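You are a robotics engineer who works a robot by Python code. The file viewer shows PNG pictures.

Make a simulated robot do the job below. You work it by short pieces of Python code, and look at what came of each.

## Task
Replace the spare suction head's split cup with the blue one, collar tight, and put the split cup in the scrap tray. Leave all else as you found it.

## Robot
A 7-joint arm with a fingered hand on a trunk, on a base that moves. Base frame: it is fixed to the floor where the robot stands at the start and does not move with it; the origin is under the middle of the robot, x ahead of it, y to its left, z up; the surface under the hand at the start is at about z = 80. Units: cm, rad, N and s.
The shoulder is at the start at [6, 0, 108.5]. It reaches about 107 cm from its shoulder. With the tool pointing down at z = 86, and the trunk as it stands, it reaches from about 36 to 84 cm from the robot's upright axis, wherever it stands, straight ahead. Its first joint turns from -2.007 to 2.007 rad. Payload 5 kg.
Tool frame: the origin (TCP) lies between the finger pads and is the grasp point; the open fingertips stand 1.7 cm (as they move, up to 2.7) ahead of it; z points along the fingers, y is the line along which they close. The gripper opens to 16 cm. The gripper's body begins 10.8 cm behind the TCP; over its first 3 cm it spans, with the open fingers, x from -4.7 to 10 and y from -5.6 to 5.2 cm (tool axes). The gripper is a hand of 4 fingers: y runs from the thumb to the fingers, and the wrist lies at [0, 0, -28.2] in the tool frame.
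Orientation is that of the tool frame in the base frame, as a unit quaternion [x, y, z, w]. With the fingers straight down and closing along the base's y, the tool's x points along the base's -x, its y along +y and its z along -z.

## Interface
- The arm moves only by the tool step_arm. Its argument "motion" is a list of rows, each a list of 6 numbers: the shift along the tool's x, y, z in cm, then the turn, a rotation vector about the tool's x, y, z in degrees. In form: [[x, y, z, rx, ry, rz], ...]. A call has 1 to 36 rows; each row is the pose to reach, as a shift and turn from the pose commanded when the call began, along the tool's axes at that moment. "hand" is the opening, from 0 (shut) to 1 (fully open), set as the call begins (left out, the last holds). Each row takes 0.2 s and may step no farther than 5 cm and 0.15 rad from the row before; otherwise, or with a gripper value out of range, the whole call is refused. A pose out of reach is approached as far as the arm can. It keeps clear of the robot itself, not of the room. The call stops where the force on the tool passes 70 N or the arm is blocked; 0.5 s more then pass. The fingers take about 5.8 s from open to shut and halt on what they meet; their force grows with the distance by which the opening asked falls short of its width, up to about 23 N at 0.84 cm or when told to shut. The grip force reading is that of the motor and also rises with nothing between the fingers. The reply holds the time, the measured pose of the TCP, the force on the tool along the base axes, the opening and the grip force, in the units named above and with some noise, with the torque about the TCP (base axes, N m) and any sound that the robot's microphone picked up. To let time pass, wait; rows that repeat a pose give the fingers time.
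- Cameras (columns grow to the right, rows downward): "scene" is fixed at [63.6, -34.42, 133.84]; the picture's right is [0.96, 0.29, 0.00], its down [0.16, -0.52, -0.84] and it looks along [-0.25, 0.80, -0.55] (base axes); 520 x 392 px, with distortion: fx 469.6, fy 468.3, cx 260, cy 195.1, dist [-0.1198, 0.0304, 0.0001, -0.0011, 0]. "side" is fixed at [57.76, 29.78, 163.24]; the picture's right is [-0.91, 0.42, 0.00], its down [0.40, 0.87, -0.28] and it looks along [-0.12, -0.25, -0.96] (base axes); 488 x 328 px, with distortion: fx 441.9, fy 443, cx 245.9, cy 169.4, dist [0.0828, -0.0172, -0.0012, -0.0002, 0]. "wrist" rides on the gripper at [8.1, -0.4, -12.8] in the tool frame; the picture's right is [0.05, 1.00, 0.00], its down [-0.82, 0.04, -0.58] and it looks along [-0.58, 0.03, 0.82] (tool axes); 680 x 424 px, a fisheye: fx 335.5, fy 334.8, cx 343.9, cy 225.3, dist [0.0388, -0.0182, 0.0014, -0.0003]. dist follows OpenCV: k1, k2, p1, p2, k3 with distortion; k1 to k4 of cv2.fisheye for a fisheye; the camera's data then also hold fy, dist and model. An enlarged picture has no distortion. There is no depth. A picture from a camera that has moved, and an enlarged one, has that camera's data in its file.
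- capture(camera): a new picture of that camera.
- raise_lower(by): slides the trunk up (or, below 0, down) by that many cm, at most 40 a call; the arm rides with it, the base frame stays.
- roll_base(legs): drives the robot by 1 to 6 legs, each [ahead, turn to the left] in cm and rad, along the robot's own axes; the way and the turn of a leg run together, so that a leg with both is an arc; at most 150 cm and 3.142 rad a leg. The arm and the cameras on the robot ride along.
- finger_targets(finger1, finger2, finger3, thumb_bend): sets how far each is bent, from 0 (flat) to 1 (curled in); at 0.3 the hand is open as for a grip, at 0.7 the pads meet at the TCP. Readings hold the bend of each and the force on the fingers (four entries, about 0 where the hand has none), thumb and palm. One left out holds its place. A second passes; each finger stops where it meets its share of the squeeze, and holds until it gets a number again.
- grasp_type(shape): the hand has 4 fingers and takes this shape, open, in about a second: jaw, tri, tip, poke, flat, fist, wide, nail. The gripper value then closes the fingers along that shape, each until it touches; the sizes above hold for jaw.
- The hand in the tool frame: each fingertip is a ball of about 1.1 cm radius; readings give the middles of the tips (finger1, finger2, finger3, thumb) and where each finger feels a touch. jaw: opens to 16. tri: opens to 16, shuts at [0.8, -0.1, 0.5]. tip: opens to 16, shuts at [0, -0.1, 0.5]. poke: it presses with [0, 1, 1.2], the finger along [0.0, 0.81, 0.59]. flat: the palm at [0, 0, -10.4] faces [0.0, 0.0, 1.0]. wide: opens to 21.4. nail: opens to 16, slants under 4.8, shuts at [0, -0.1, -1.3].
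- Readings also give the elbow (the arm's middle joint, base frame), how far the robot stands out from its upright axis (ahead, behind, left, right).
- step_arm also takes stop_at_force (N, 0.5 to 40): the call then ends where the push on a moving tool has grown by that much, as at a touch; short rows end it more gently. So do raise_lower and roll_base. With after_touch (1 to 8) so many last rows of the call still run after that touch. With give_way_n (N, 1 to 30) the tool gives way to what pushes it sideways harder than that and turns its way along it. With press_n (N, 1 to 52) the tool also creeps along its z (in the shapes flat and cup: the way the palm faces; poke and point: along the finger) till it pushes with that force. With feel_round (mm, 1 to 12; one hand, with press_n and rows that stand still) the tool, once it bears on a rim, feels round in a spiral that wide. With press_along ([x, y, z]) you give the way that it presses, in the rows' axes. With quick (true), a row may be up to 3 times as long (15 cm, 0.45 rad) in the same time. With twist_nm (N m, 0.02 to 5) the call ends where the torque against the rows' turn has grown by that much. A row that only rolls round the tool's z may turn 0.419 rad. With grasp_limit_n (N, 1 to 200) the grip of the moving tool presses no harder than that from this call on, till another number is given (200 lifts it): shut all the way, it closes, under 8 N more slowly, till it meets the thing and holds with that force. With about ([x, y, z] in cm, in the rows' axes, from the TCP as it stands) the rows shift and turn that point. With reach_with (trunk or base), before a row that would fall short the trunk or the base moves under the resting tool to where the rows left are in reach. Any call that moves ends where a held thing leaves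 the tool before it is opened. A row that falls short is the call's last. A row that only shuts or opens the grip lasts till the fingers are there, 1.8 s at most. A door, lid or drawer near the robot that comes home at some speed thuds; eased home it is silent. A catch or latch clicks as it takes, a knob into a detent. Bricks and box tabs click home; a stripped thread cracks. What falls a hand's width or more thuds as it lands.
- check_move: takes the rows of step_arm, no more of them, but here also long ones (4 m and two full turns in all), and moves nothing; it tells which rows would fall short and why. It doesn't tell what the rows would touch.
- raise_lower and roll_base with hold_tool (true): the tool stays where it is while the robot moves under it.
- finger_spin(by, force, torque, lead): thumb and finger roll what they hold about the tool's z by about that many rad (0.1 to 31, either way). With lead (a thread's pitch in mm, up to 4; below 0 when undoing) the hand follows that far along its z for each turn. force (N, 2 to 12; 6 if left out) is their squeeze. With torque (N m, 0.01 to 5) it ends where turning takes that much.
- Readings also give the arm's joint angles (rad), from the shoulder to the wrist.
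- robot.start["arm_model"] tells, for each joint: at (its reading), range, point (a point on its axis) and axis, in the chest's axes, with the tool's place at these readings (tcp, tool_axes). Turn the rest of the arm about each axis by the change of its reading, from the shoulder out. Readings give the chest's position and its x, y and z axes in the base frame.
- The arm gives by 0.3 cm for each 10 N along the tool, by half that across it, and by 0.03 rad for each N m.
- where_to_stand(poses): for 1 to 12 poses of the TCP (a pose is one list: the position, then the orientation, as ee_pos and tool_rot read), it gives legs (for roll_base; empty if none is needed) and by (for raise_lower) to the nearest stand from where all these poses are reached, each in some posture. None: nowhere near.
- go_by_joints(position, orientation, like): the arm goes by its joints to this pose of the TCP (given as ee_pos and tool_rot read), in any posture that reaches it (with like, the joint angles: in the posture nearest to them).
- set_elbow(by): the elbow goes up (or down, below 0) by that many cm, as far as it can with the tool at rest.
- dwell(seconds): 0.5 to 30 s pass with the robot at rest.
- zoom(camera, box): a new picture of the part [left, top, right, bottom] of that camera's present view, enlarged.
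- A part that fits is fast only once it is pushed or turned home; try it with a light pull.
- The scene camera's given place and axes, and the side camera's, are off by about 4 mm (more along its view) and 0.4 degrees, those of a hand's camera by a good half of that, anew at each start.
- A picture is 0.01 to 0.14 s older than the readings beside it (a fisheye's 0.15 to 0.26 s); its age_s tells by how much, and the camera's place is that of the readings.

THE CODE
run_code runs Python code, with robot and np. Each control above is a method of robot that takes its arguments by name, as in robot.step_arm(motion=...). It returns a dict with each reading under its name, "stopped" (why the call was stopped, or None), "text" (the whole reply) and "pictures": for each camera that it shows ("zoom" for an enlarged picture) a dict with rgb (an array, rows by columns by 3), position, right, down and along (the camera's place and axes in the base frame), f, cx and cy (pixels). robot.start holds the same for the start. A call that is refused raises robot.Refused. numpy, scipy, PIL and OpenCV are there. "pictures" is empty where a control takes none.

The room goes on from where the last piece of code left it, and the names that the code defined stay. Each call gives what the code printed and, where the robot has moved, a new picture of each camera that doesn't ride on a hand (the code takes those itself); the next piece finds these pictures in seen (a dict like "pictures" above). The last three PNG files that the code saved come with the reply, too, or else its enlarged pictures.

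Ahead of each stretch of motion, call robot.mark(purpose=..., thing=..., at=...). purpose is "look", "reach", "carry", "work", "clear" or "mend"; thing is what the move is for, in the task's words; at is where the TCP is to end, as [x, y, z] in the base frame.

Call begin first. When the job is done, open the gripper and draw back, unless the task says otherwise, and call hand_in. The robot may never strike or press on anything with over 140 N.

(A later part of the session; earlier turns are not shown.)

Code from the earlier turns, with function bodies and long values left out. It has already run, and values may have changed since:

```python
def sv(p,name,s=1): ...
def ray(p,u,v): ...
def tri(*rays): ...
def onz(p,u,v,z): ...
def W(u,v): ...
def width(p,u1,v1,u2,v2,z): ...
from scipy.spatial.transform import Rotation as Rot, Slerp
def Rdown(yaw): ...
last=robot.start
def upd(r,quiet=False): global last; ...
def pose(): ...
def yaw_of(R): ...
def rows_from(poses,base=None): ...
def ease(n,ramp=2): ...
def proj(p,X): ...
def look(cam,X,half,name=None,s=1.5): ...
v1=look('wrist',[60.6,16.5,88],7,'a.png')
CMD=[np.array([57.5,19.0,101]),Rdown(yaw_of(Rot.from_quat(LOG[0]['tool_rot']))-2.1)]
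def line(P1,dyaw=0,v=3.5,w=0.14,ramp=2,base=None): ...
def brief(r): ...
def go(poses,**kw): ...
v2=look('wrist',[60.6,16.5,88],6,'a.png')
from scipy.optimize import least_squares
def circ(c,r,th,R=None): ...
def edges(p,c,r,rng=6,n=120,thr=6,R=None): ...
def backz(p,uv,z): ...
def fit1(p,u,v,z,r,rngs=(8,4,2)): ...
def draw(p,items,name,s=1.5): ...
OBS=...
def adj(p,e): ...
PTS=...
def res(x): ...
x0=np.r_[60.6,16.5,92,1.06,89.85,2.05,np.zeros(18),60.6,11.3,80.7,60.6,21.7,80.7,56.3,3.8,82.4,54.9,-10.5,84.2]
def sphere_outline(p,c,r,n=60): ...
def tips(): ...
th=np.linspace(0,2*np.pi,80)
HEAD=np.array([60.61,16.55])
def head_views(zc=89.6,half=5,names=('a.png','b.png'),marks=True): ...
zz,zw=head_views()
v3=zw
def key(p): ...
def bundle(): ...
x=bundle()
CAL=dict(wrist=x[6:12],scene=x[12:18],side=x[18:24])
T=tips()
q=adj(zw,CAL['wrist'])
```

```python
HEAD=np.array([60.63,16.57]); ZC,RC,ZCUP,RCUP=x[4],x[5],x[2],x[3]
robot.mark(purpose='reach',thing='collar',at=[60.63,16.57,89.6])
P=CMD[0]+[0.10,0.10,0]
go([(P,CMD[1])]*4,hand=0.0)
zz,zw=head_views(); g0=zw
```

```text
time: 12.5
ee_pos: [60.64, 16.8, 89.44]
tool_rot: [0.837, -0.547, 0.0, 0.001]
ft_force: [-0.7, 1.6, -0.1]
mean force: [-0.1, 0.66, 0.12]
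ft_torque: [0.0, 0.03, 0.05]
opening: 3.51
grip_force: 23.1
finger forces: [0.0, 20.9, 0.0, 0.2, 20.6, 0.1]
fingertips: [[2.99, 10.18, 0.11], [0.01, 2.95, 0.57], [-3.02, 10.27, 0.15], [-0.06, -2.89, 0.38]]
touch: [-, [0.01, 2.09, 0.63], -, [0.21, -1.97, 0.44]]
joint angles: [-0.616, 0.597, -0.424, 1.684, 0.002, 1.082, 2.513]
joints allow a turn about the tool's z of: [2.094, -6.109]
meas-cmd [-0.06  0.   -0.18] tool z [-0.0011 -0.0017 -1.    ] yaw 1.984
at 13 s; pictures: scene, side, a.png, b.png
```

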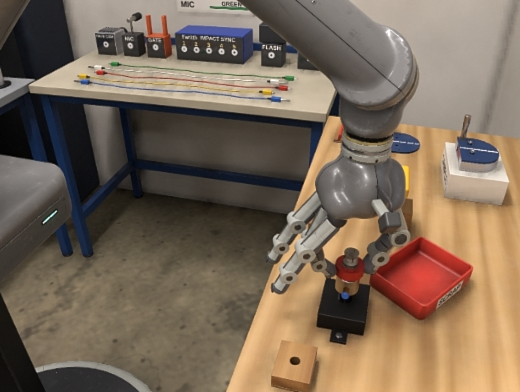

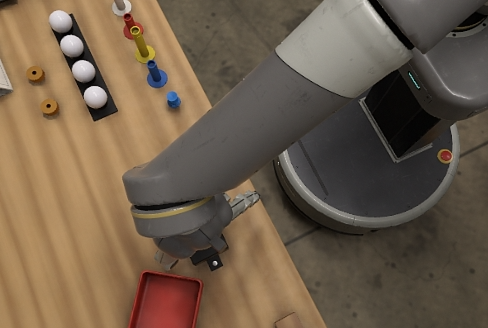

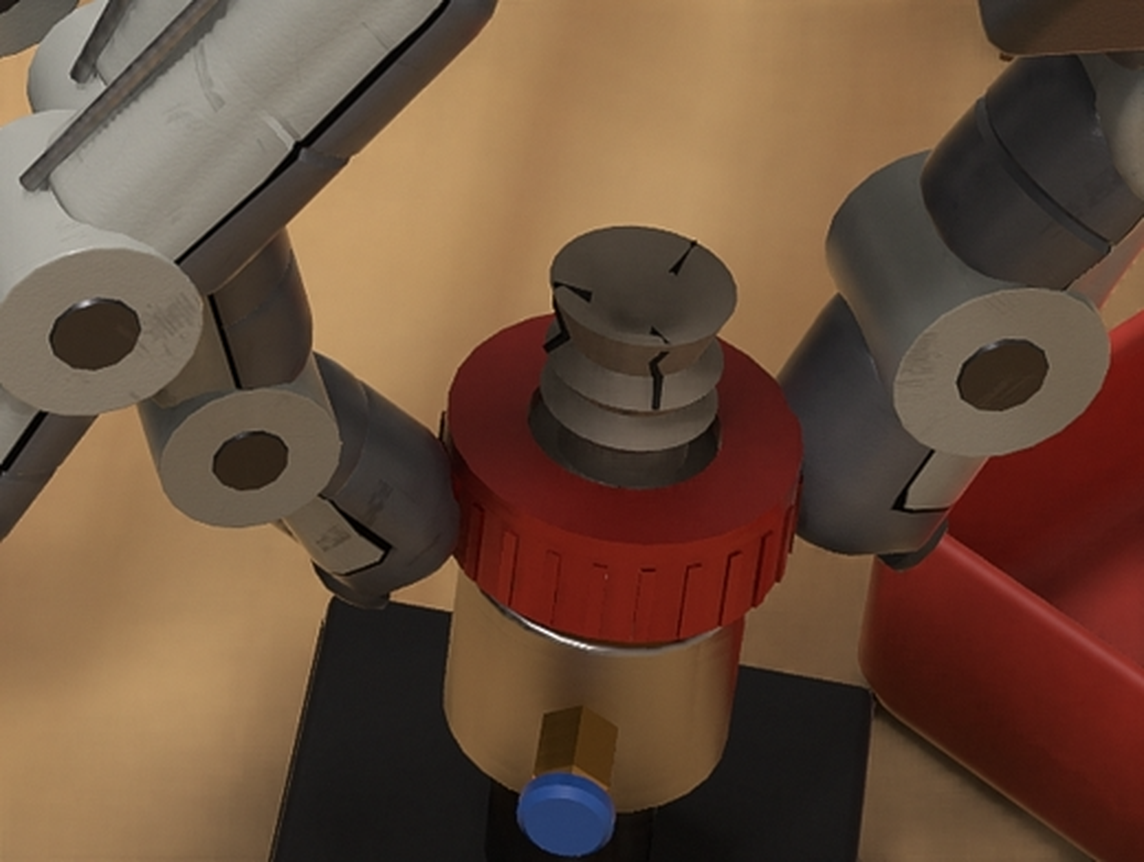

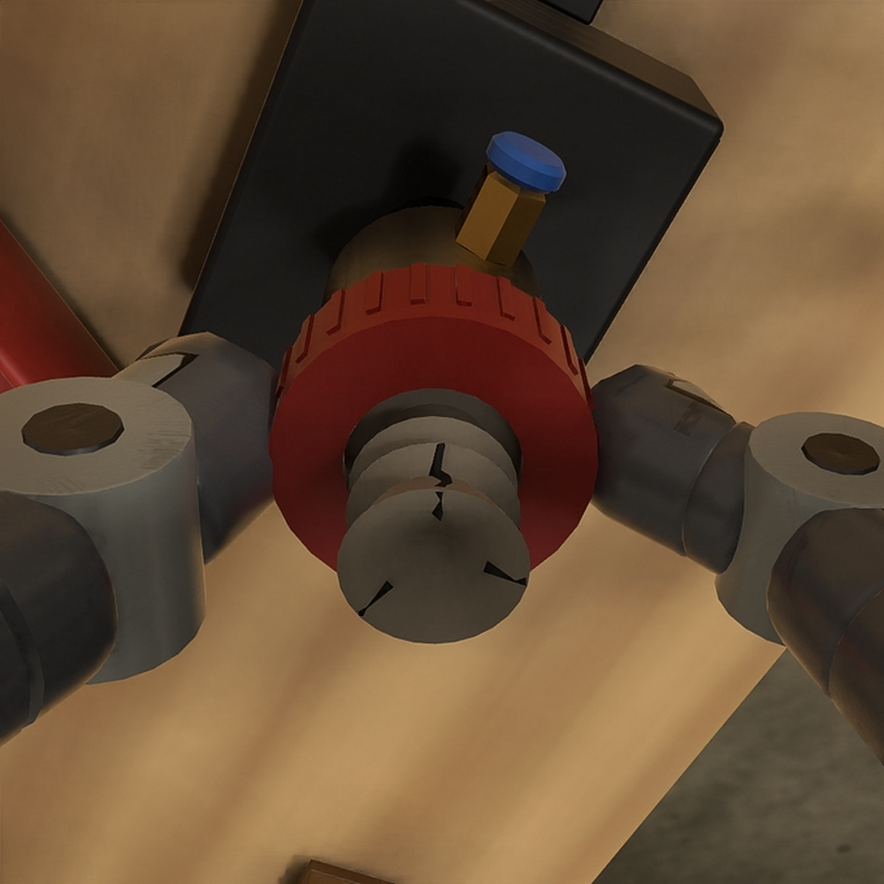

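```python
def totool(p):
    P,R=p['tool']; q=dict(p); Ri=R.inv()
    q['position']=Ri.apply(p['position']-P)
    for k in('right','down','along'): q[k]=Ri.apply(p[k])
    return q
for p in (v1,v2,v3,g0):
    q=totool(p); print(q['position'],q['right'],q['down'],q['along'])
for p in (v3,g0):
    q=adj(p,CAL['wrist'])
    for z,r in ((ZCUP,RCUP),(ZC,RC)):
        a=fit1(q,*proj(q,[*HEAD,z])[0],z,r,rngs=(14,8,4,2)); 
        c=q['position']+(a[0]-q['position'])*r/a[1]
        print(a[0],round(a[1],3),len(a[2]),'scaled',c,'rel',c-p['tool'][0])
```

```text
[  8.1818  -0.5555 -12.7565] [ 0.053   0.9986 -0.0017] [-0.815   0.0423 -0.578 ] [-0.577   0.0321  0.8161]
[  8.0085  -0.4136 -12.7481] [0.0518 0.9987 0.0001] [-0.8154  0.0423 -0.5773] [-0.5766  0.0298  0.8166]
[  7.885   -0.4527 -12.76  ] [ 0.0506  0.9987 -0.0008] [-0.8165  0.041  -0.5758] [-0.5751  0.0297  0.8176]
[  7.9115  -0.3603 -12.722 ] [0.0528 0.9986 0.0011] [-0.8148  0.0437 -0.578 ] [-0.5773  0.0295  0.8159]
[60.6217 16.585  91.6763] 1.06 115 scaled [60.5995 16.6309 91.6081] rel [0.0795 0.1709 2.0281]
[60.6207 16.59   89.5661] 2.044 79 scaled [60.6001 16.6324 89.4906] rel [ 0.0801  0.1724 -0.0894]
[60.6073 16.7165 91.6763] 1.062 112 scaled [60.5916 16.7475 91.6301] rel [-0.0484 -0.0525  2.1901]
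[60.6046 16.724  89.5661] 2.048 92 scaled [60.5901 16.7528 89.5144] rel [-0.0499 -0.0472  0.0744]
at 13 s; pictures: none, as the robot has not moved
```

```python
Mc=Rot.from_matrix(np.array([[0.0515,0.9987,-0.0002],[-0.8154,0.042,-0.5773],[-0.5765,0.030,0.8166]]).T).as_matrix(); Pc=np.array([8.08,-0.42,-12.77])
def attool(p,P,R):
    q=dict(p); q['position']=np.array(P)+R.apply(Pc); q['right'],q['down'],q['along']=(R.as_matrix()@Mc).T; return q
def camtool(p):
    R=Rot.from_matrix(np.array([p['right'],p['down'],p['along']]).T@Mc.T); return p['position']-R.apply(Pc),R
for p,c in ((v1,[57.5,19,101]),(v2,[60.55,16.5,95.5]),(v3,[60.6,16.7,89.62]),(g0,[60.7,16.8,89.62])):
    P,R=camtool(p); print(P-c,p['tool'][0]-c,R.apply([0,0,1]),p['tool'][1].apply([0,0,1]))
    q=attool(p,c,Rdown(yaw_of(R)))
    for z,r in ((ZCUP+.1,RCUP),(ZC+.1,RC)):
        a=fit1(q,*proj(adj(p,CAL['wrist']),[*HEAD,z-.1])[0],z,r,rngs=(14,8,4,2)); print('    ',a[0],round(a[1],3),len(a[2]))
```

```text
[-0.0724  0.0229 -0.0664] [-0.03 -0.11 -0.06] [-0.0037  0.0028 -1.    ] [-0.0047  0.0042 -1.    ]
     [60.6021 16.5684 91.7763] 1.066 117
     [60.6    16.5606 89.6661] 2.06 108
[-0.0223 -0.1058 -0.0618] [ 0.01 -0.17 -0.04] [ 0.0014  0.0018 -1.    ] [ 0.0011  0.0017 -1.    ]
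     [60.7262 16.6821 91.7763] 1.071 115
     [60.7356 16.6886 89.6661] 2.064 83
[-0.1174 -0.0683 -0.0644] [-0.08 -0.24 -0.04] [ 0.0003 -0.0018 -1.    ] [ 0.  0. -1.]
     [60.7961 16.7036 91.7763] 1.062 112
     [60.8053 16.7198 89.6661] 2.048 82
[-0.1808  0.1446 -0.2205] [-0.06  0.   -0.18] [-0.0003 -0.0002 -1.    ] [-0.0011 -0.0017 -1.    ]
     [60.7914 16.73   91.7763] 1.079 111
     [60.8078 16.7273 89.6661] 2.075 90
at 13 s; pictures: none, as the robot has not moved
```

```python
robot.mark(purpose='work',thing='collar',at=[60.63,16.6,89.6])
def turn(angs,pitch=0.2,dxy=(0,0),dz=0,**kw):
    P0,R0=CMD; y0=yaw_of(R0); A=angs[-1]
    return go([(P0+np.r_[np.array(dxy)*a/A,pitch*a/(2*np.pi)+dz*a/A],Rot.from_euler('z',a)*R0) for a in angs],**kw)
turn(np.cumsum([.05,.08,.1,.1,.12,.15,.2,.25,.25,.2,.07]),twist_nm=1.0)
zz,zw=head_views(); g1=zw
```

```text
time: 15.3
ee_pos: [60.56, 16.63, 89.6]
tool_rot: [0.979, 0.204, -0.001, -0.001]
ft_force: [-6.9, -0.5, 0.5]
ft_torque: [-0.03, 0.0, -0.05]
opening: 3.5
grip_force: 23.1
finger forces: [0.0, 19.2, 0.0, 0.0, 21.9, 0.0]
fingertips: [[3.02, 10.0, 0.4], [0.01, 2.95, 0.57], [-2.94, 10.01, 0.33], [-0.06, -2.89, 0.38]]
touch: [-, [-0.08, 2.12, 0.61], -, [0.18, -1.92, 0.43]]
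joint angles: [-0.349, 0.56, -0.072, 1.684, -0.232, 1.054, 1.133]
joints allow a turn about the tool's z of: [3.665, -4.538]
meas-cmd [-0.14 -0.17 -0.07] tool z [-0.0024  0.0015 -1.    ] yaw -2.731
at 15 s; pictures: scene, side, a.png, b.png
```

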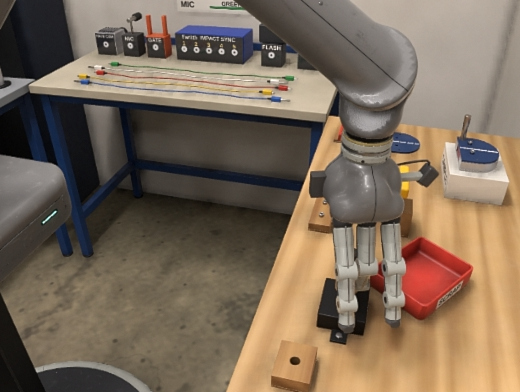

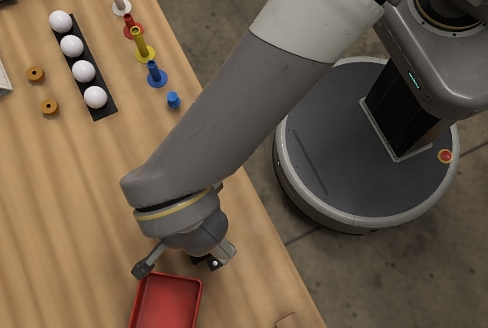

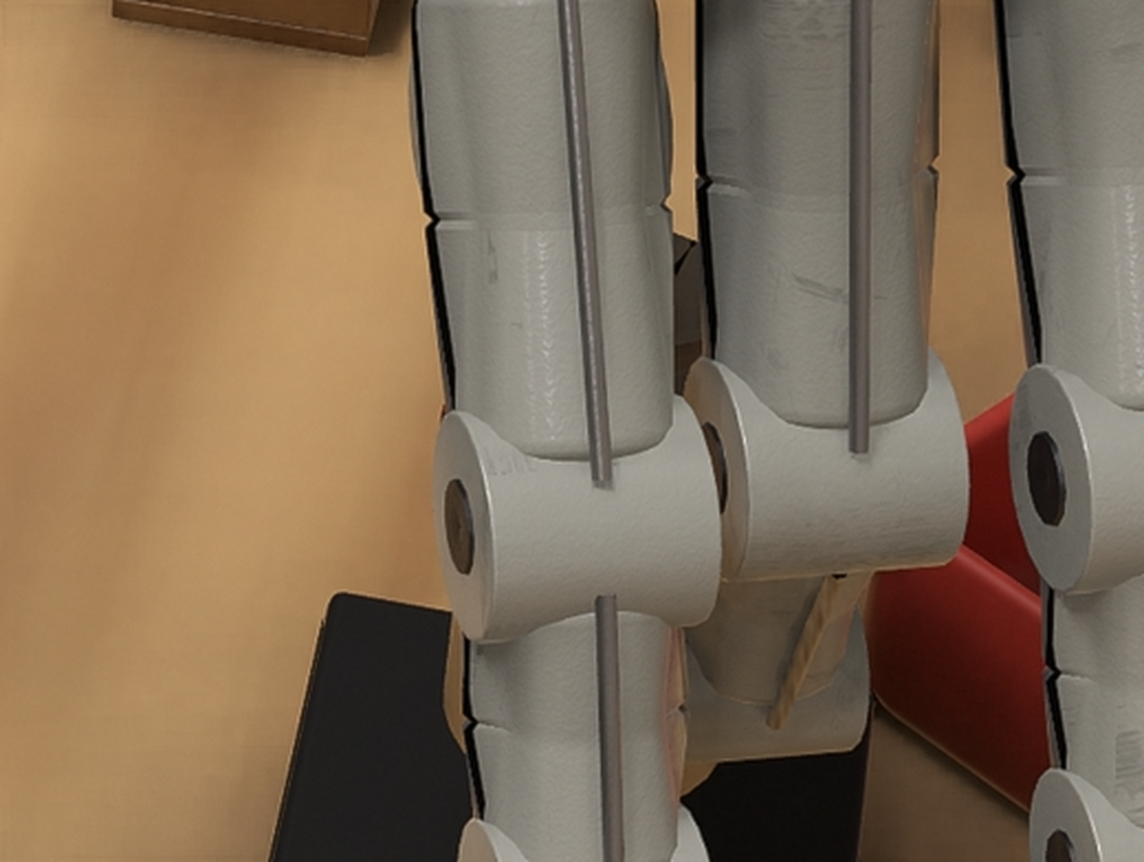

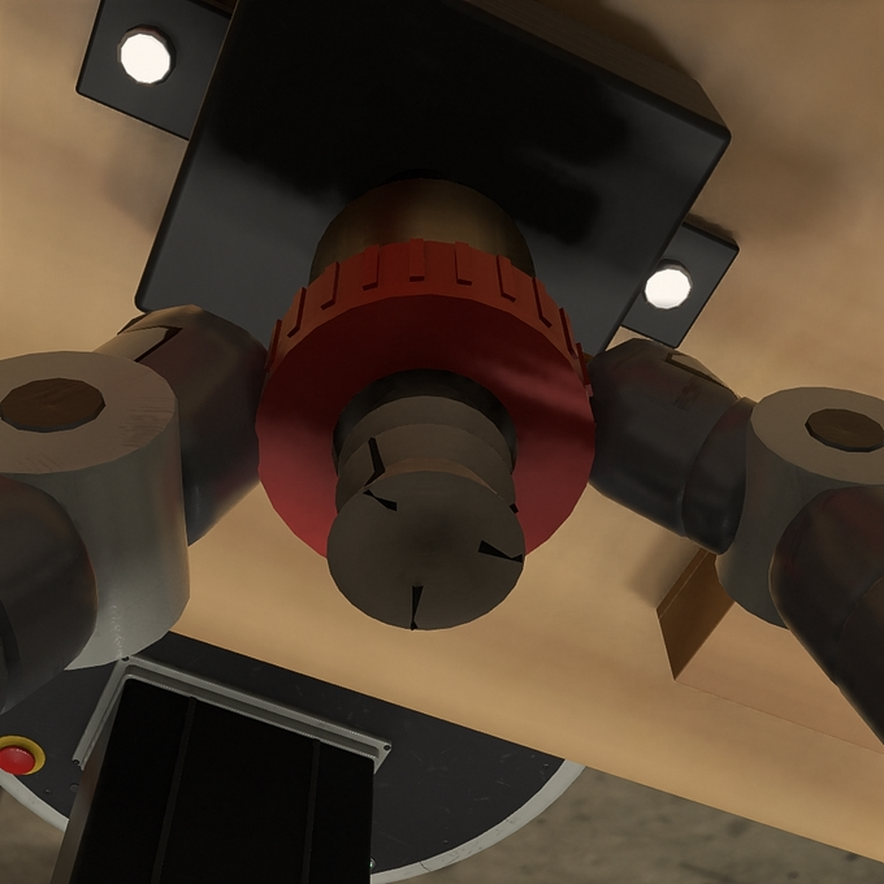

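```python
def inhand(p,guess=((0.05,0.05,0.0,'col'),(0.05,0.05,2.1,'cup')),name=None):
    # frame: tool at origin, yaw 0 (x=-tool x, y=tool y, z up)
    q=adj(attool(p,np.zeros(3),Rdown(0)),CAL['wrist']); out={}; E=[]
    for gx,gy,gz,k in guess:
        r=dict(col=RC,cup=RCUP)[k] if isinstance(k,str) else k
        a=fit1(q,*proj(q,[gx,gy,gz])[0],gz,r,rngs=(14,8,4,2))
        c=q['position']+(a[0]-q['position'])*r/a[1]; out[k]=(c,a[0]); E.append(a[2])
        print(k,'at plane',np.round(a[0],3),'r',round(a[1],3),len(a[2]),'scaled',np.round(c,3))
    if name: draw(p,E,name,1.3)
    return out
inhand(g0);inhand(g1)
ECC=np.array([0.04,0.06,0])
def turn(angs,pitch=0.2,dxy=(0,0),dz=0,**kw):
    P0,R0=CMD; A=angs[-1]; C=P0+R0.apply(ECC); out=[]
    for a in angs:
        R=Rot.from_euler('z',a)*R0
        out.append((C-R.apply(ECC)+np.r_[np.array(dxy)*a/A,pitch*a/(2*np.pi)+dz*a/A],R))
    return go(out,**kw)
def sweep(A,w=0.36):
    for n in range(2,37):
        s=ease(n,2)
        if np.diff(np.r_[0,s]).max()*abs(A)<=w: return s*A
turn(sweep(1.8),twist_nm=0.6)
zz,zw=head_views(); g2=zw; inhand(g2);
```

```text
col at plane [-0.134  0.017  0.   ] r 2.074 89 scaled [-0.204  0.013  0.112]
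cup at plane [-0.113  0.019  2.1  ] r 1.079 111 scaled [-0.204  0.014  2.222]
col at plane [-0.055  0.028  0.   ] r 2.074 85 scaled [-0.126  0.024  0.112]
cup at plane [-0.061  0.036  2.1  ] r 1.076 111 scaled [-0.131  0.032  2.192]
time: 17.3
ee_pos: [60.59, 16.38, 89.76]
tool_rot: [0.448, 0.894, 0.0, 0.001]
ft_force: [-3.8, -0.1, -2.9]
ft_torque: [0.04, -0.05, -0.06]
opening: 3.5
grip_force: 23.3
finger forces: [0.1, 19.9, 0.1, 0.0, 22.7, 0.1]
fingertips: [[3.02, 10.0, 0.4], [-0.01, 2.79, 0.69], [-2.94, 10.01, 0.33], [-0.06, -2.89, 0.38]]
touch: [-, [-0.08, 2.16, 0.6], -, [0.25, -1.96, 0.37]]
joint angles: [-0.045, 0.578, 0.326, 1.686, -0.513, 1.065, -0.469]
joints allow a turn about the tool's z of: [5.411, -2.793]
meas-cmd [-0.15 -0.31  0.03] tool z [ 0.0018 -0.0009 -1.    ] yaw -0.929
col at plane [-0.118 -0.005  0.   ] r 2.07 64 scaled [-0.173 -0.008  0.088]
cup at plane [-0.151 -0.003  2.1  ] r 1.068 117 scaled [-0.163 -0.004  2.117]
at 17 s; pictures: scene, side, a.png, b.png
```

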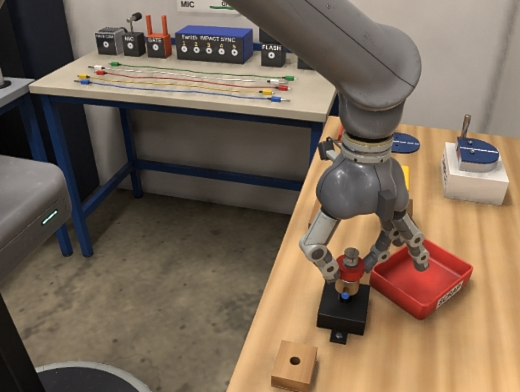

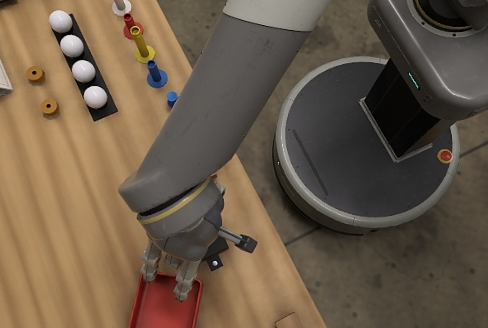

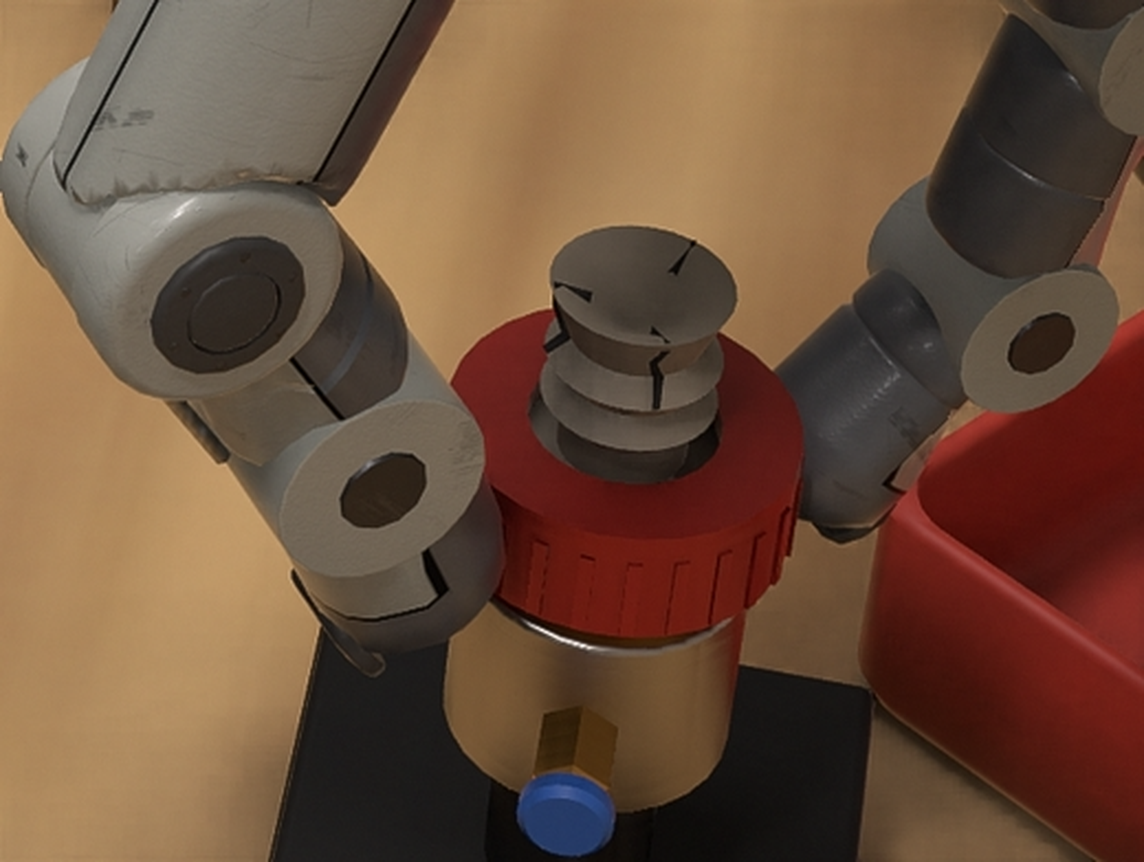

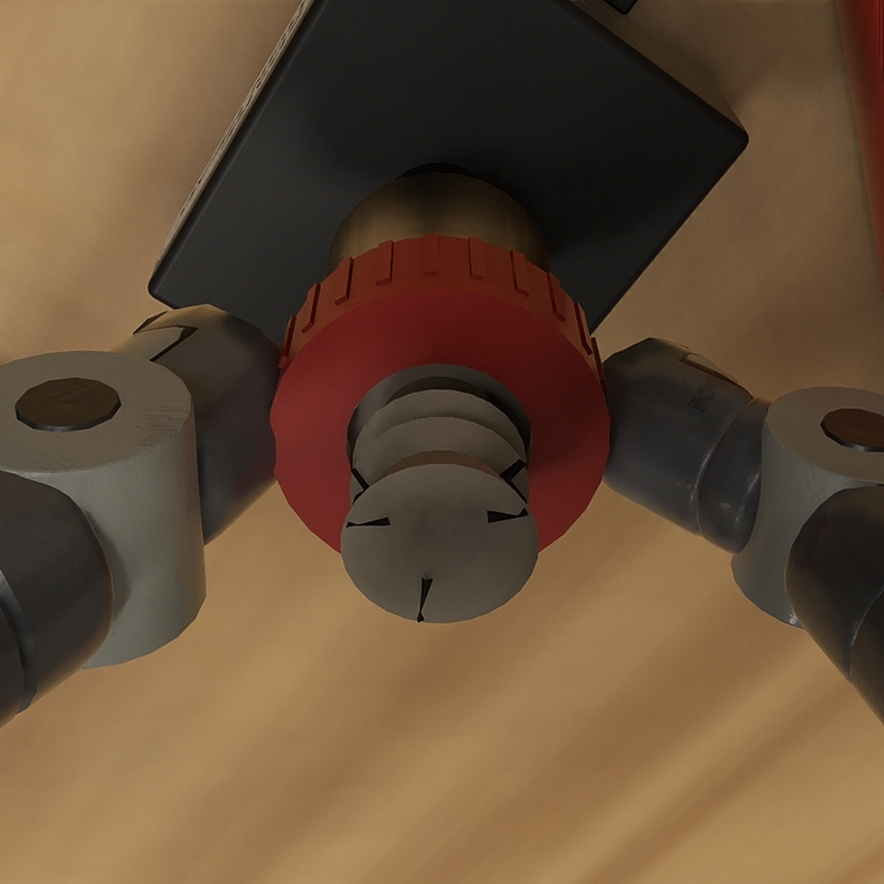

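```python
turn(sweep(2.65),pitch=0.15,dxy=(-0.05,0),dz=0.02,twist_nm=0.6)
zz,zw=head_views(); g3=zw; inhand(g3); print(CMD[0])
```

```text
time: 19.6
ee_pos: [60.7, 16.75, 89.73]
tool_rot: [0.758, -0.652, 0.0, -0.002]
ft_force: [-1.4, 0.4, -4.2]
ft_torque: [0.0, 0.1, -0.04]
opening: 3.5
grip_force: 22.6
finger forces: [0.1, 21.1, 0.1, 0.0, 19.7, 0.1]
fingertips: [[3.02, 10.0, 0.4], [-0.07, 2.95, 0.57], [-2.94, 10.01, 0.33], [-0.06, -2.89, 0.38]]
touch: [-, [-0.14, 2.11, 0.63], -, [0.22, -1.95, 0.43]]
joint angles: [0.297, 0.716, 0.822, 1.684, -0.927, 1.187, -2.883]
joints allow a turn about the tool's z of: [6.283, -0.175]
meas-cmd [-0.06 -0.06 -0.08] tool z [ 0.0026  0.003  -1.    ] yaw 1.721
col at plane [-0.101  0.035  0.   ] r 2.069 83 scaled [-0.151  0.032  0.079]
cup at plane [-0.185  0.039  2.1  ] r 1.062 120 scaled [-0.15   0.041  2.052]
[60.7641 16.8093 89.8105]
at 20 s; pictures: scene, side, a.png, b.png
```

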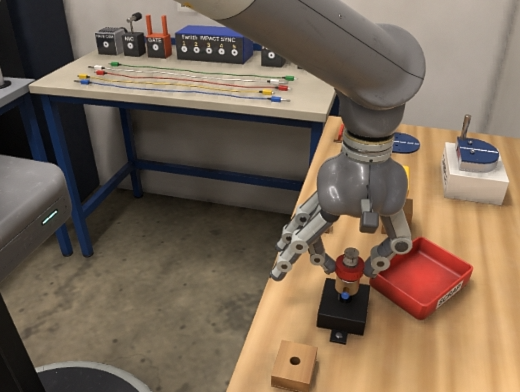

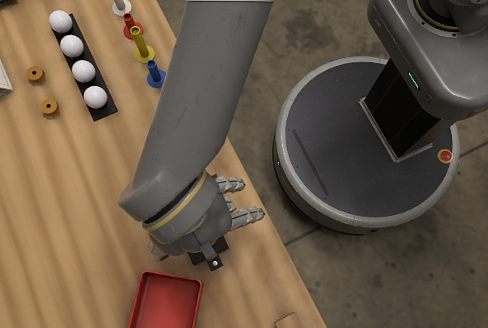

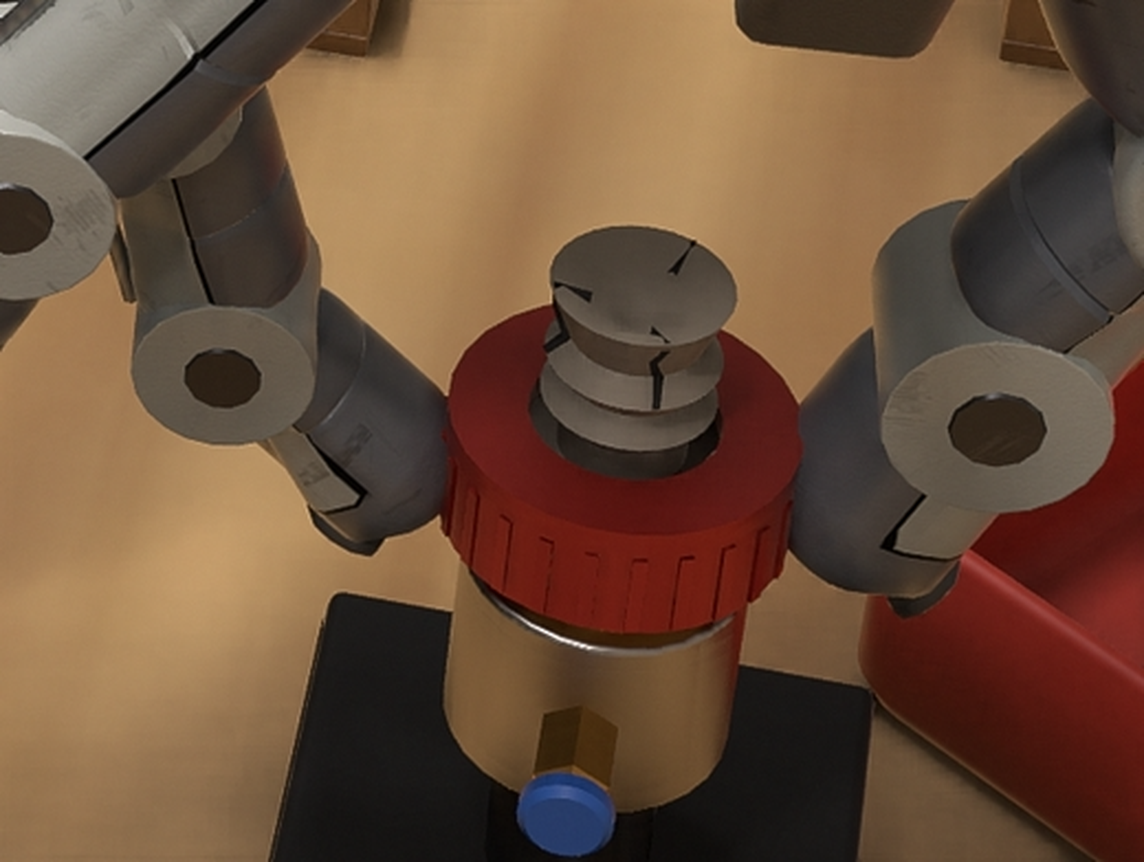

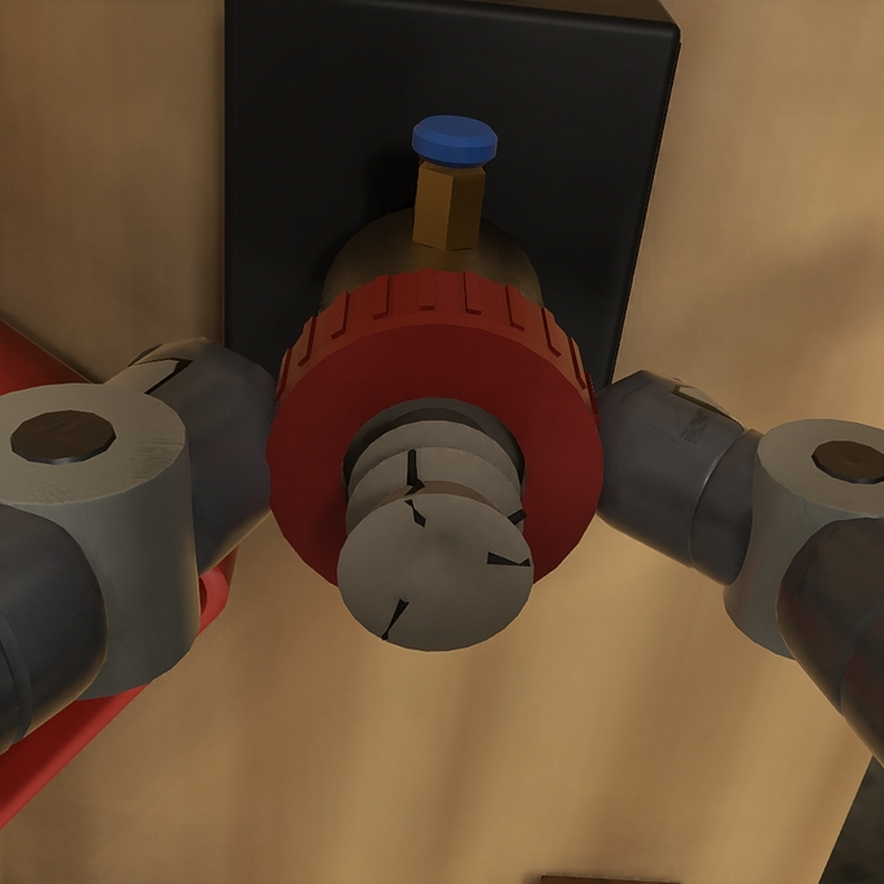

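```python
HC=np.array([60.69,16.76]); TURNED=6.02
def regrip(A,z,limit=15,op=0.33):
    P0,R0=CMD; P1=np.r_[HC,z]; angs=sweep(A,0.41)
    go([(P0,R0)]+[(P0+(P1-P0)*a/A,Rot.from_euler('z',a)*R0) for a in angs],hand=op)
    return go([(CMD[0],CMD[1])]*2,hand=0.0,grasp_limit_n=limit)
robot.mark(purpose='work',thing='collar',at=[60.63,16.6,89.8])
regrip(-6.6,89.78,limit=14)
zw=look('wrist',[*HEAD,89.7],5); inhand(zw)
ECC=np.array([0.0,0.02,0])
turn(sweep(3.6),pitch=0.15,dz=0.08,twist_nm=0.6); TURNED+=3.6
zz,zw=head_views(); inhand(zw); print(CMD[0])
```

```text
time: 25.7
ee_pos: [60.74, 16.57, 89.76]
tool_rot: [-0.646, 0.763, 0.001, 0.0]
ft_force: [0.3, 0.2, 0.1]
ft_torque: [0.0, 0.01, 0.01]
opening: 5.13
grip_force: 0.2
finger forces: [0.0, 0.1, 0.0, 0.1, 0.0, 0.0]
fingertips: [[2.98, 12.4, -1.51], [0.0, 3.67, 0.73], [-2.99, 12.37, -1.53], [0.02, -3.95, 0.38]]
joint angles: [-0.763, 0.644, -0.635, 1.681, 0.141, 1.133, 2.962]
joints allow a turn about the tool's z of: [1.396, -6.283]
meas-cmd [ 0.05 -0.19 -0.02] tool z [-0.0013  0.0015 -1.    ] yaw 1.405
time: 27.4
ee_pos: [60.7, 16.64, 89.73]
tool_rot: [-0.646, 0.763, 0.001, 0.0]
ft_force: [-0.4, 0.1, 0.7]
mean force: [-0.25, 0.13, 0.18]
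ft_torque: [-0.02, 0.03, -0.04]
opening: 3.57
grip_force: 14.4
finger forces: [0.1, 12.6, 0.0, 0.0, 11.9, 0.1]
fingertips: [[3.0, 10.86, -0.19], [0.14, 2.77, 0.54], [-3.01, 10.83, -0.18], [0.02, -2.97, 0.41]]
touch: [-, [0.04, 2.09, 0.59], -, [-0.12, -2.01, 0.32]]
joint angles: [-0.763, 0.646, -0.635, 1.681, 0.143, 1.133, 2.962]
joints allow a turn about the tool's z of: [1.396, -6.283]
meas-cmd [ 0.01 -0.12 -0.05] tool z [-0.0013  0.0015 -1.    ] yaw 1.405
col at plane [-0.057  0.013  0.   ] r 2.063 66 scaled [-0.083  0.011  0.042]
cup at plane [-0.145  0.007  2.1  ] r 1.059 116 scaled [-0.091  0.01   2.027]
time: 30.4
ee_pos: [60.64, 16.48, 89.91]
tool_rot: [0.596, 0.803, 0.0, 0.001]
ft_force: [-0.1, -2.6, -1.1]
ft_torque: [0.0, -0.03, -0.03]
opening: 3.56
grip_force: 13.9
finger forces: [0.1, 12.5, 0.0, 0.0, 13.1, 0.0]
fingertips: [[3.0, 10.1, 0.37], [0.14, 2.77, 0.54], [-3.02, 10.11, 0.28], [0.02, -2.97, 0.41]]
touch: [-, [0.11, 2.01, 0.58], -, [-0.12, -1.99, 0.37]]
joint angles: [-0.187, 0.559, 0.141, 1.686, -0.38, 1.056, -0.209]
joints allow a turn about the tool's z of: [5.061, -3.142]
meas-cmd [-0.01 -0.28 -0.04] tool z [ 0.0016 -0.0012 -1.    ] yaw -1.277
col at plane [-0.062 -0.029  0.   ] r 2.06 67 scaled [-0.079 -0.029  0.028]
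cup at plane [-0.218 -0.036  2.1  ] r 1.048 118 scaled [-0.083 -0.029  1.917]
[60.6511 16.7577 89.9459]
at 30 s; pictures: scene, side, a.png, b.png
```

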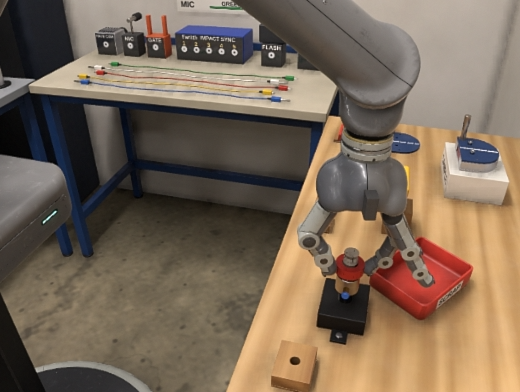

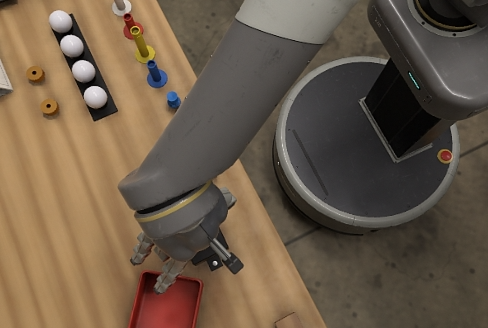

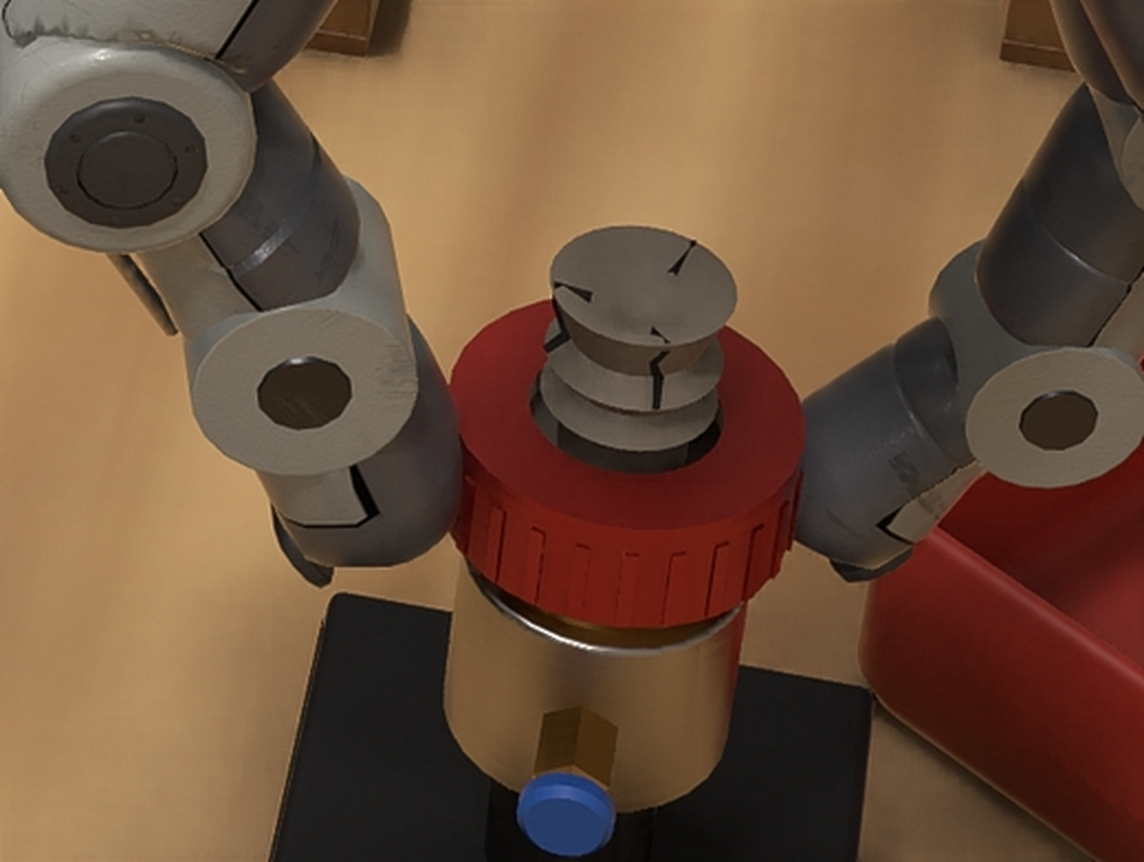

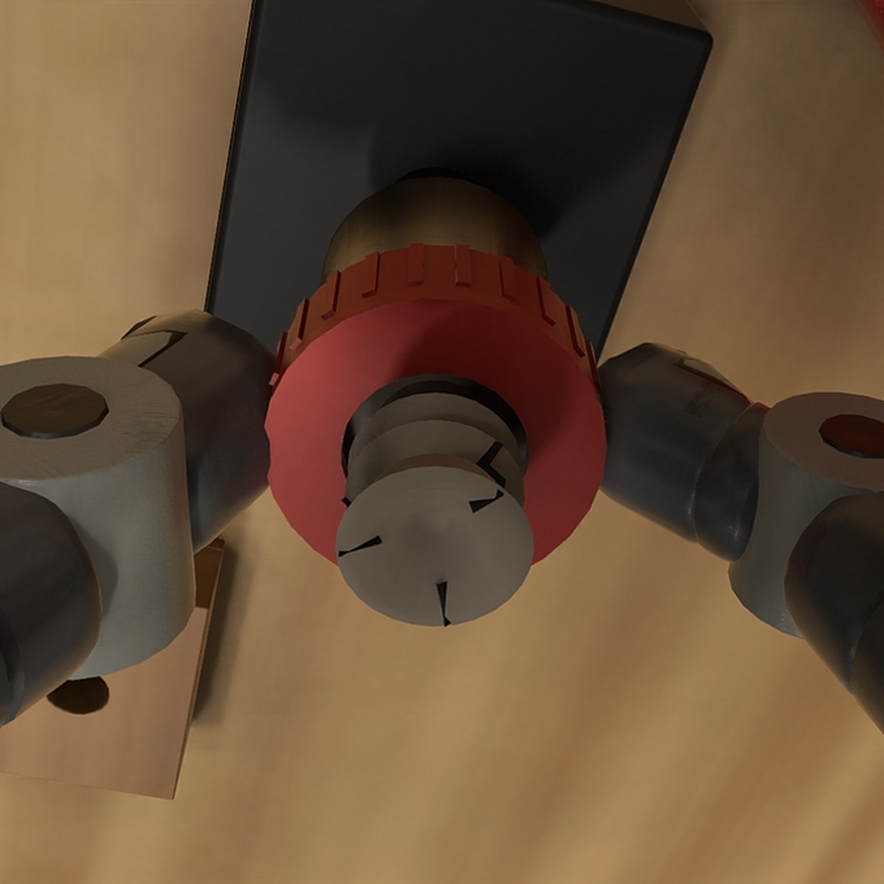

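```python
turn(sweep(3.0),pitch=0.15,dz=0.08,twist_nm=0.6); TURNED+=3.0
zz,zw=head_views(); inhand(zw); print(CMD[0])
```

```text
time: 33.0
ee_pos: [60.63, 16.66, 89.92]
tool_rot: [0.76, -0.65, 0.0, 0.001]
ft_force: [-1.2, 0.7, -1.9]
ft_torque: [0.03, 0.01, -0.06]
opening: 3.55
grip_force: 14.1
finger forces: [0.1, 12.7, 0.1, 0.0, 11.5, 0.1]
fingertips: [[3.0, 10.1, 0.37], [0.14, 2.77, 0.54], [-3.02, 10.11, 0.28], [0.02, -2.97, 0.41]]
touch: [-, [0.06, 1.96, 0.62], -, [-0.15, -2.02, 0.37]]
joint angles: [0.229, 0.674, 0.721, 1.679, -0.834, 1.162, -2.937]
joints allow a turn about the tool's z of: [6.283, -0.175]
meas-cmd [-0.06 -0.11 -0.18] tool z [-0.0013 -0.0015 -1.    ] yaw 1.727
col at plane [-0.086 -0.02   0.   ] r 2.055 85 scaled [-0.084 -0.02  -0.003]
cup at plane [-0.301 -0.028  2.1  ] r 1.039 118 scaled [-0.092 -0.018  1.814]
[60.6901 16.7663 90.0976]
at 33 s; pictures: scene, side, a.png, b.png
```

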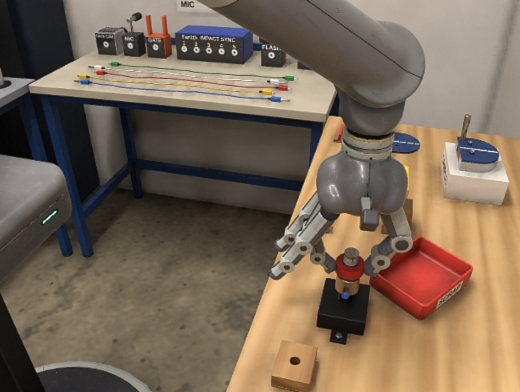

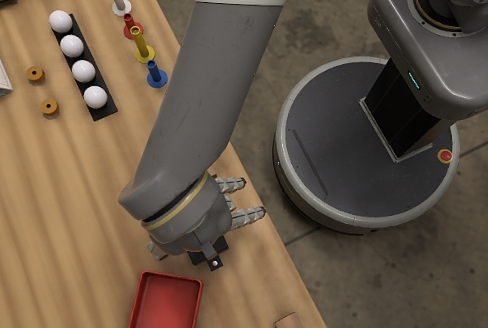

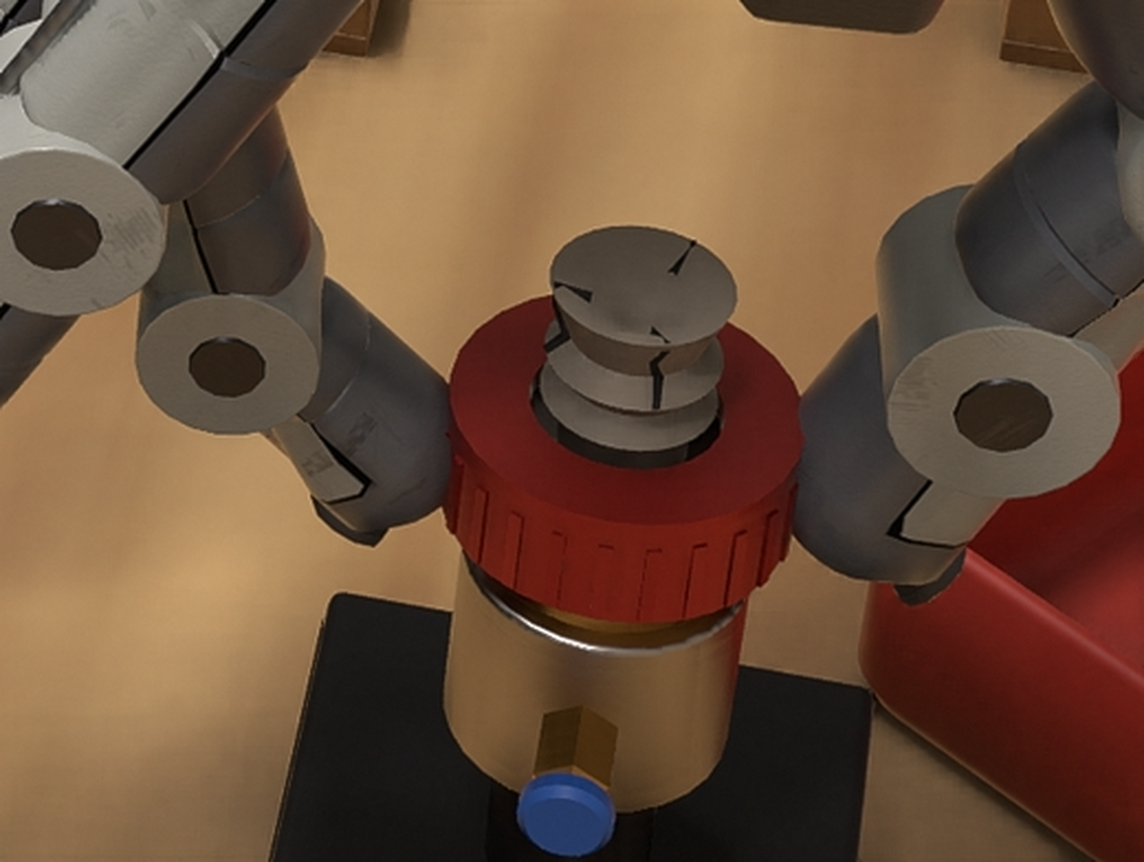

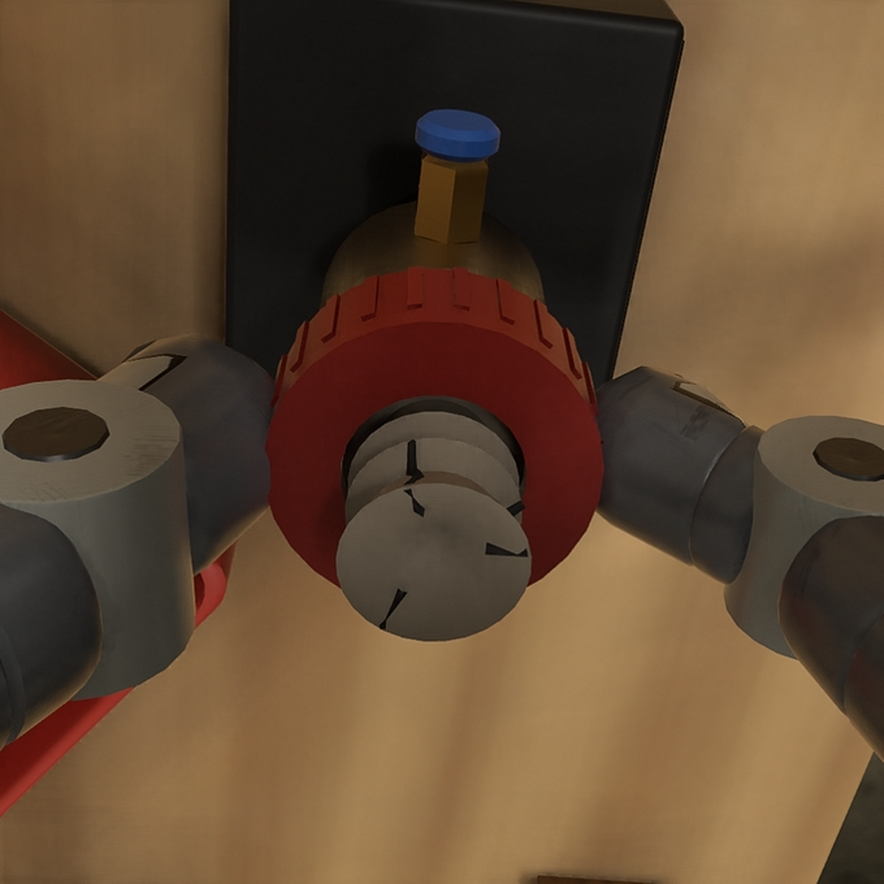

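```python
robot.mark(purpose='work',thing='collar',at=[60.63,16.6,90.0])
regrip(-6.6,89.90,limit=14)
zw=look('wrist',[*HEAD,89.9],5); inhand(zw,((-.1,0,0,'col'),(-.1,0,1.85,'cup')))
turn(sweep(3.6),pitch=0.15,dz=0.14,twist_nm=0.6); TURNED+=3.6
zz,zw=head_views(); inhand(zw,((-.1,0,0,'col'),(-.1,0,1.7,'cup'))); print(CMD[0],TURNED*0.15/2/np.pi)
```

```text
time: 38.3
ee_pos: [60.66, 16.62, 89.86]
tool_rot: [-0.644, 0.765, -0.001, 0.0]
ft_force: [0.4, -0.7, 0.1]
ft_torque: [-0.02, -0.03, -0.02]
opening: 5.21
grip_force: 0.1
finger forces: [0.0, 0.1, 0.1, 0.0, 0.0, 0.1]
fingertips: [[2.97, 12.44, -1.53], [-0.02, 3.69, 0.65], [-2.98, 12.43, -1.55], [0.03, -3.9, 0.36]]
joint angles: [-0.848, 0.688, -0.759, 1.684, 0.229, 1.166, 2.89]
joints allow a turn about the tool's z of: [1.396, -6.283]
meas-cmd [-0.03 -0.14 -0.04] tool z [ 0.0013 -0.0015 -1.    ] yaw 1.399
time: 40.0
ee_pos: [60.62, 16.61, 89.84]
tool_rot: [-0.646, 0.763, -0.002, -0.001]
ft_force: [-2.4, 1.5, 0.1]
mean force: [-0.62, -0.12, -0.01]
ft_torque: [-0.03, -0.02, 0.04]
opening: 3.59
grip_force: 14.2
finger forces: [0.1, 12.7, 0.1, 0.0, 11.2, 0.0]
fingertips: [[3.03, 10.59, -0.05], [0.02, 2.85, 0.63], [-3.0, 10.61, -0.21], [0.02, -3.05, 0.38]]
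touch: [-, [-0.18, 2.1, 0.62], -, [0.2, -2.08, 0.4]]
joint angles: [-0.846, 0.688, -0.757, 1.684, 0.227, 1.164, 2.885]
joints allow a turn about the tool's z of: [1.396, -6.283]
meas-cmd [-0.07 -0.15 -0.06] tool z [ 0.0011 -0.0043 -1.    ] yaw 1.405
col at plane [ 0.009 -0.06   0.   ] r 2.079 73 scaled [-0.079 -0.063  0.139]
cup at plane [-0.005 -0.063  1.85 ] r 1.077 116 scaled [-0.087 -0.066  1.96 ]
time: 43.0
ee_pos: [60.72, 16.65, 89.91]
tool_rot: [0.594, 0.805, -0.001, 0.003]
ft_force: [0.9, -2.8, -2.6]
ft_torque: [0.0, -0.05, -0.06]
opening: 3.57
grip_force: 14.0
finger forces: [0.0, 11.5, 0.0, 0.0, 12.9, 0.0]
fingertips: [[2.92, 9.45, 0.37], [0.02, 2.85, 0.63], [-3.04, 9.45, 0.41], [0.02, -3.05, 0.38]]
touch: [-, [-0.1, 1.93, 0.59], -, [0.26, -2.09, 0.42]]
joint angles: [-0.23, 0.555, 0.087, 1.684, -0.347, 1.056, -0.237]
joints allow a turn about the tool's z of: [5.061, -3.142]
meas-cmd [ 0.07 -0.11 -0.22] tool z [ 0.0036 -0.0052 -1.    ] yaw -1.271
col at plane [ 0.024 -0.058  0.   ] r 2.071 73 scaled [-0.035 -0.061  0.093]
cup at plane [ 0.064 -0.059  1.7  ] r 1.079 117 scaled [-0.029 -0.063  1.825]
[60.6511 16.7577 90.1259] 0.38722397654258134
at 43 s; pictures: scene, side, a.png, b.png
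```

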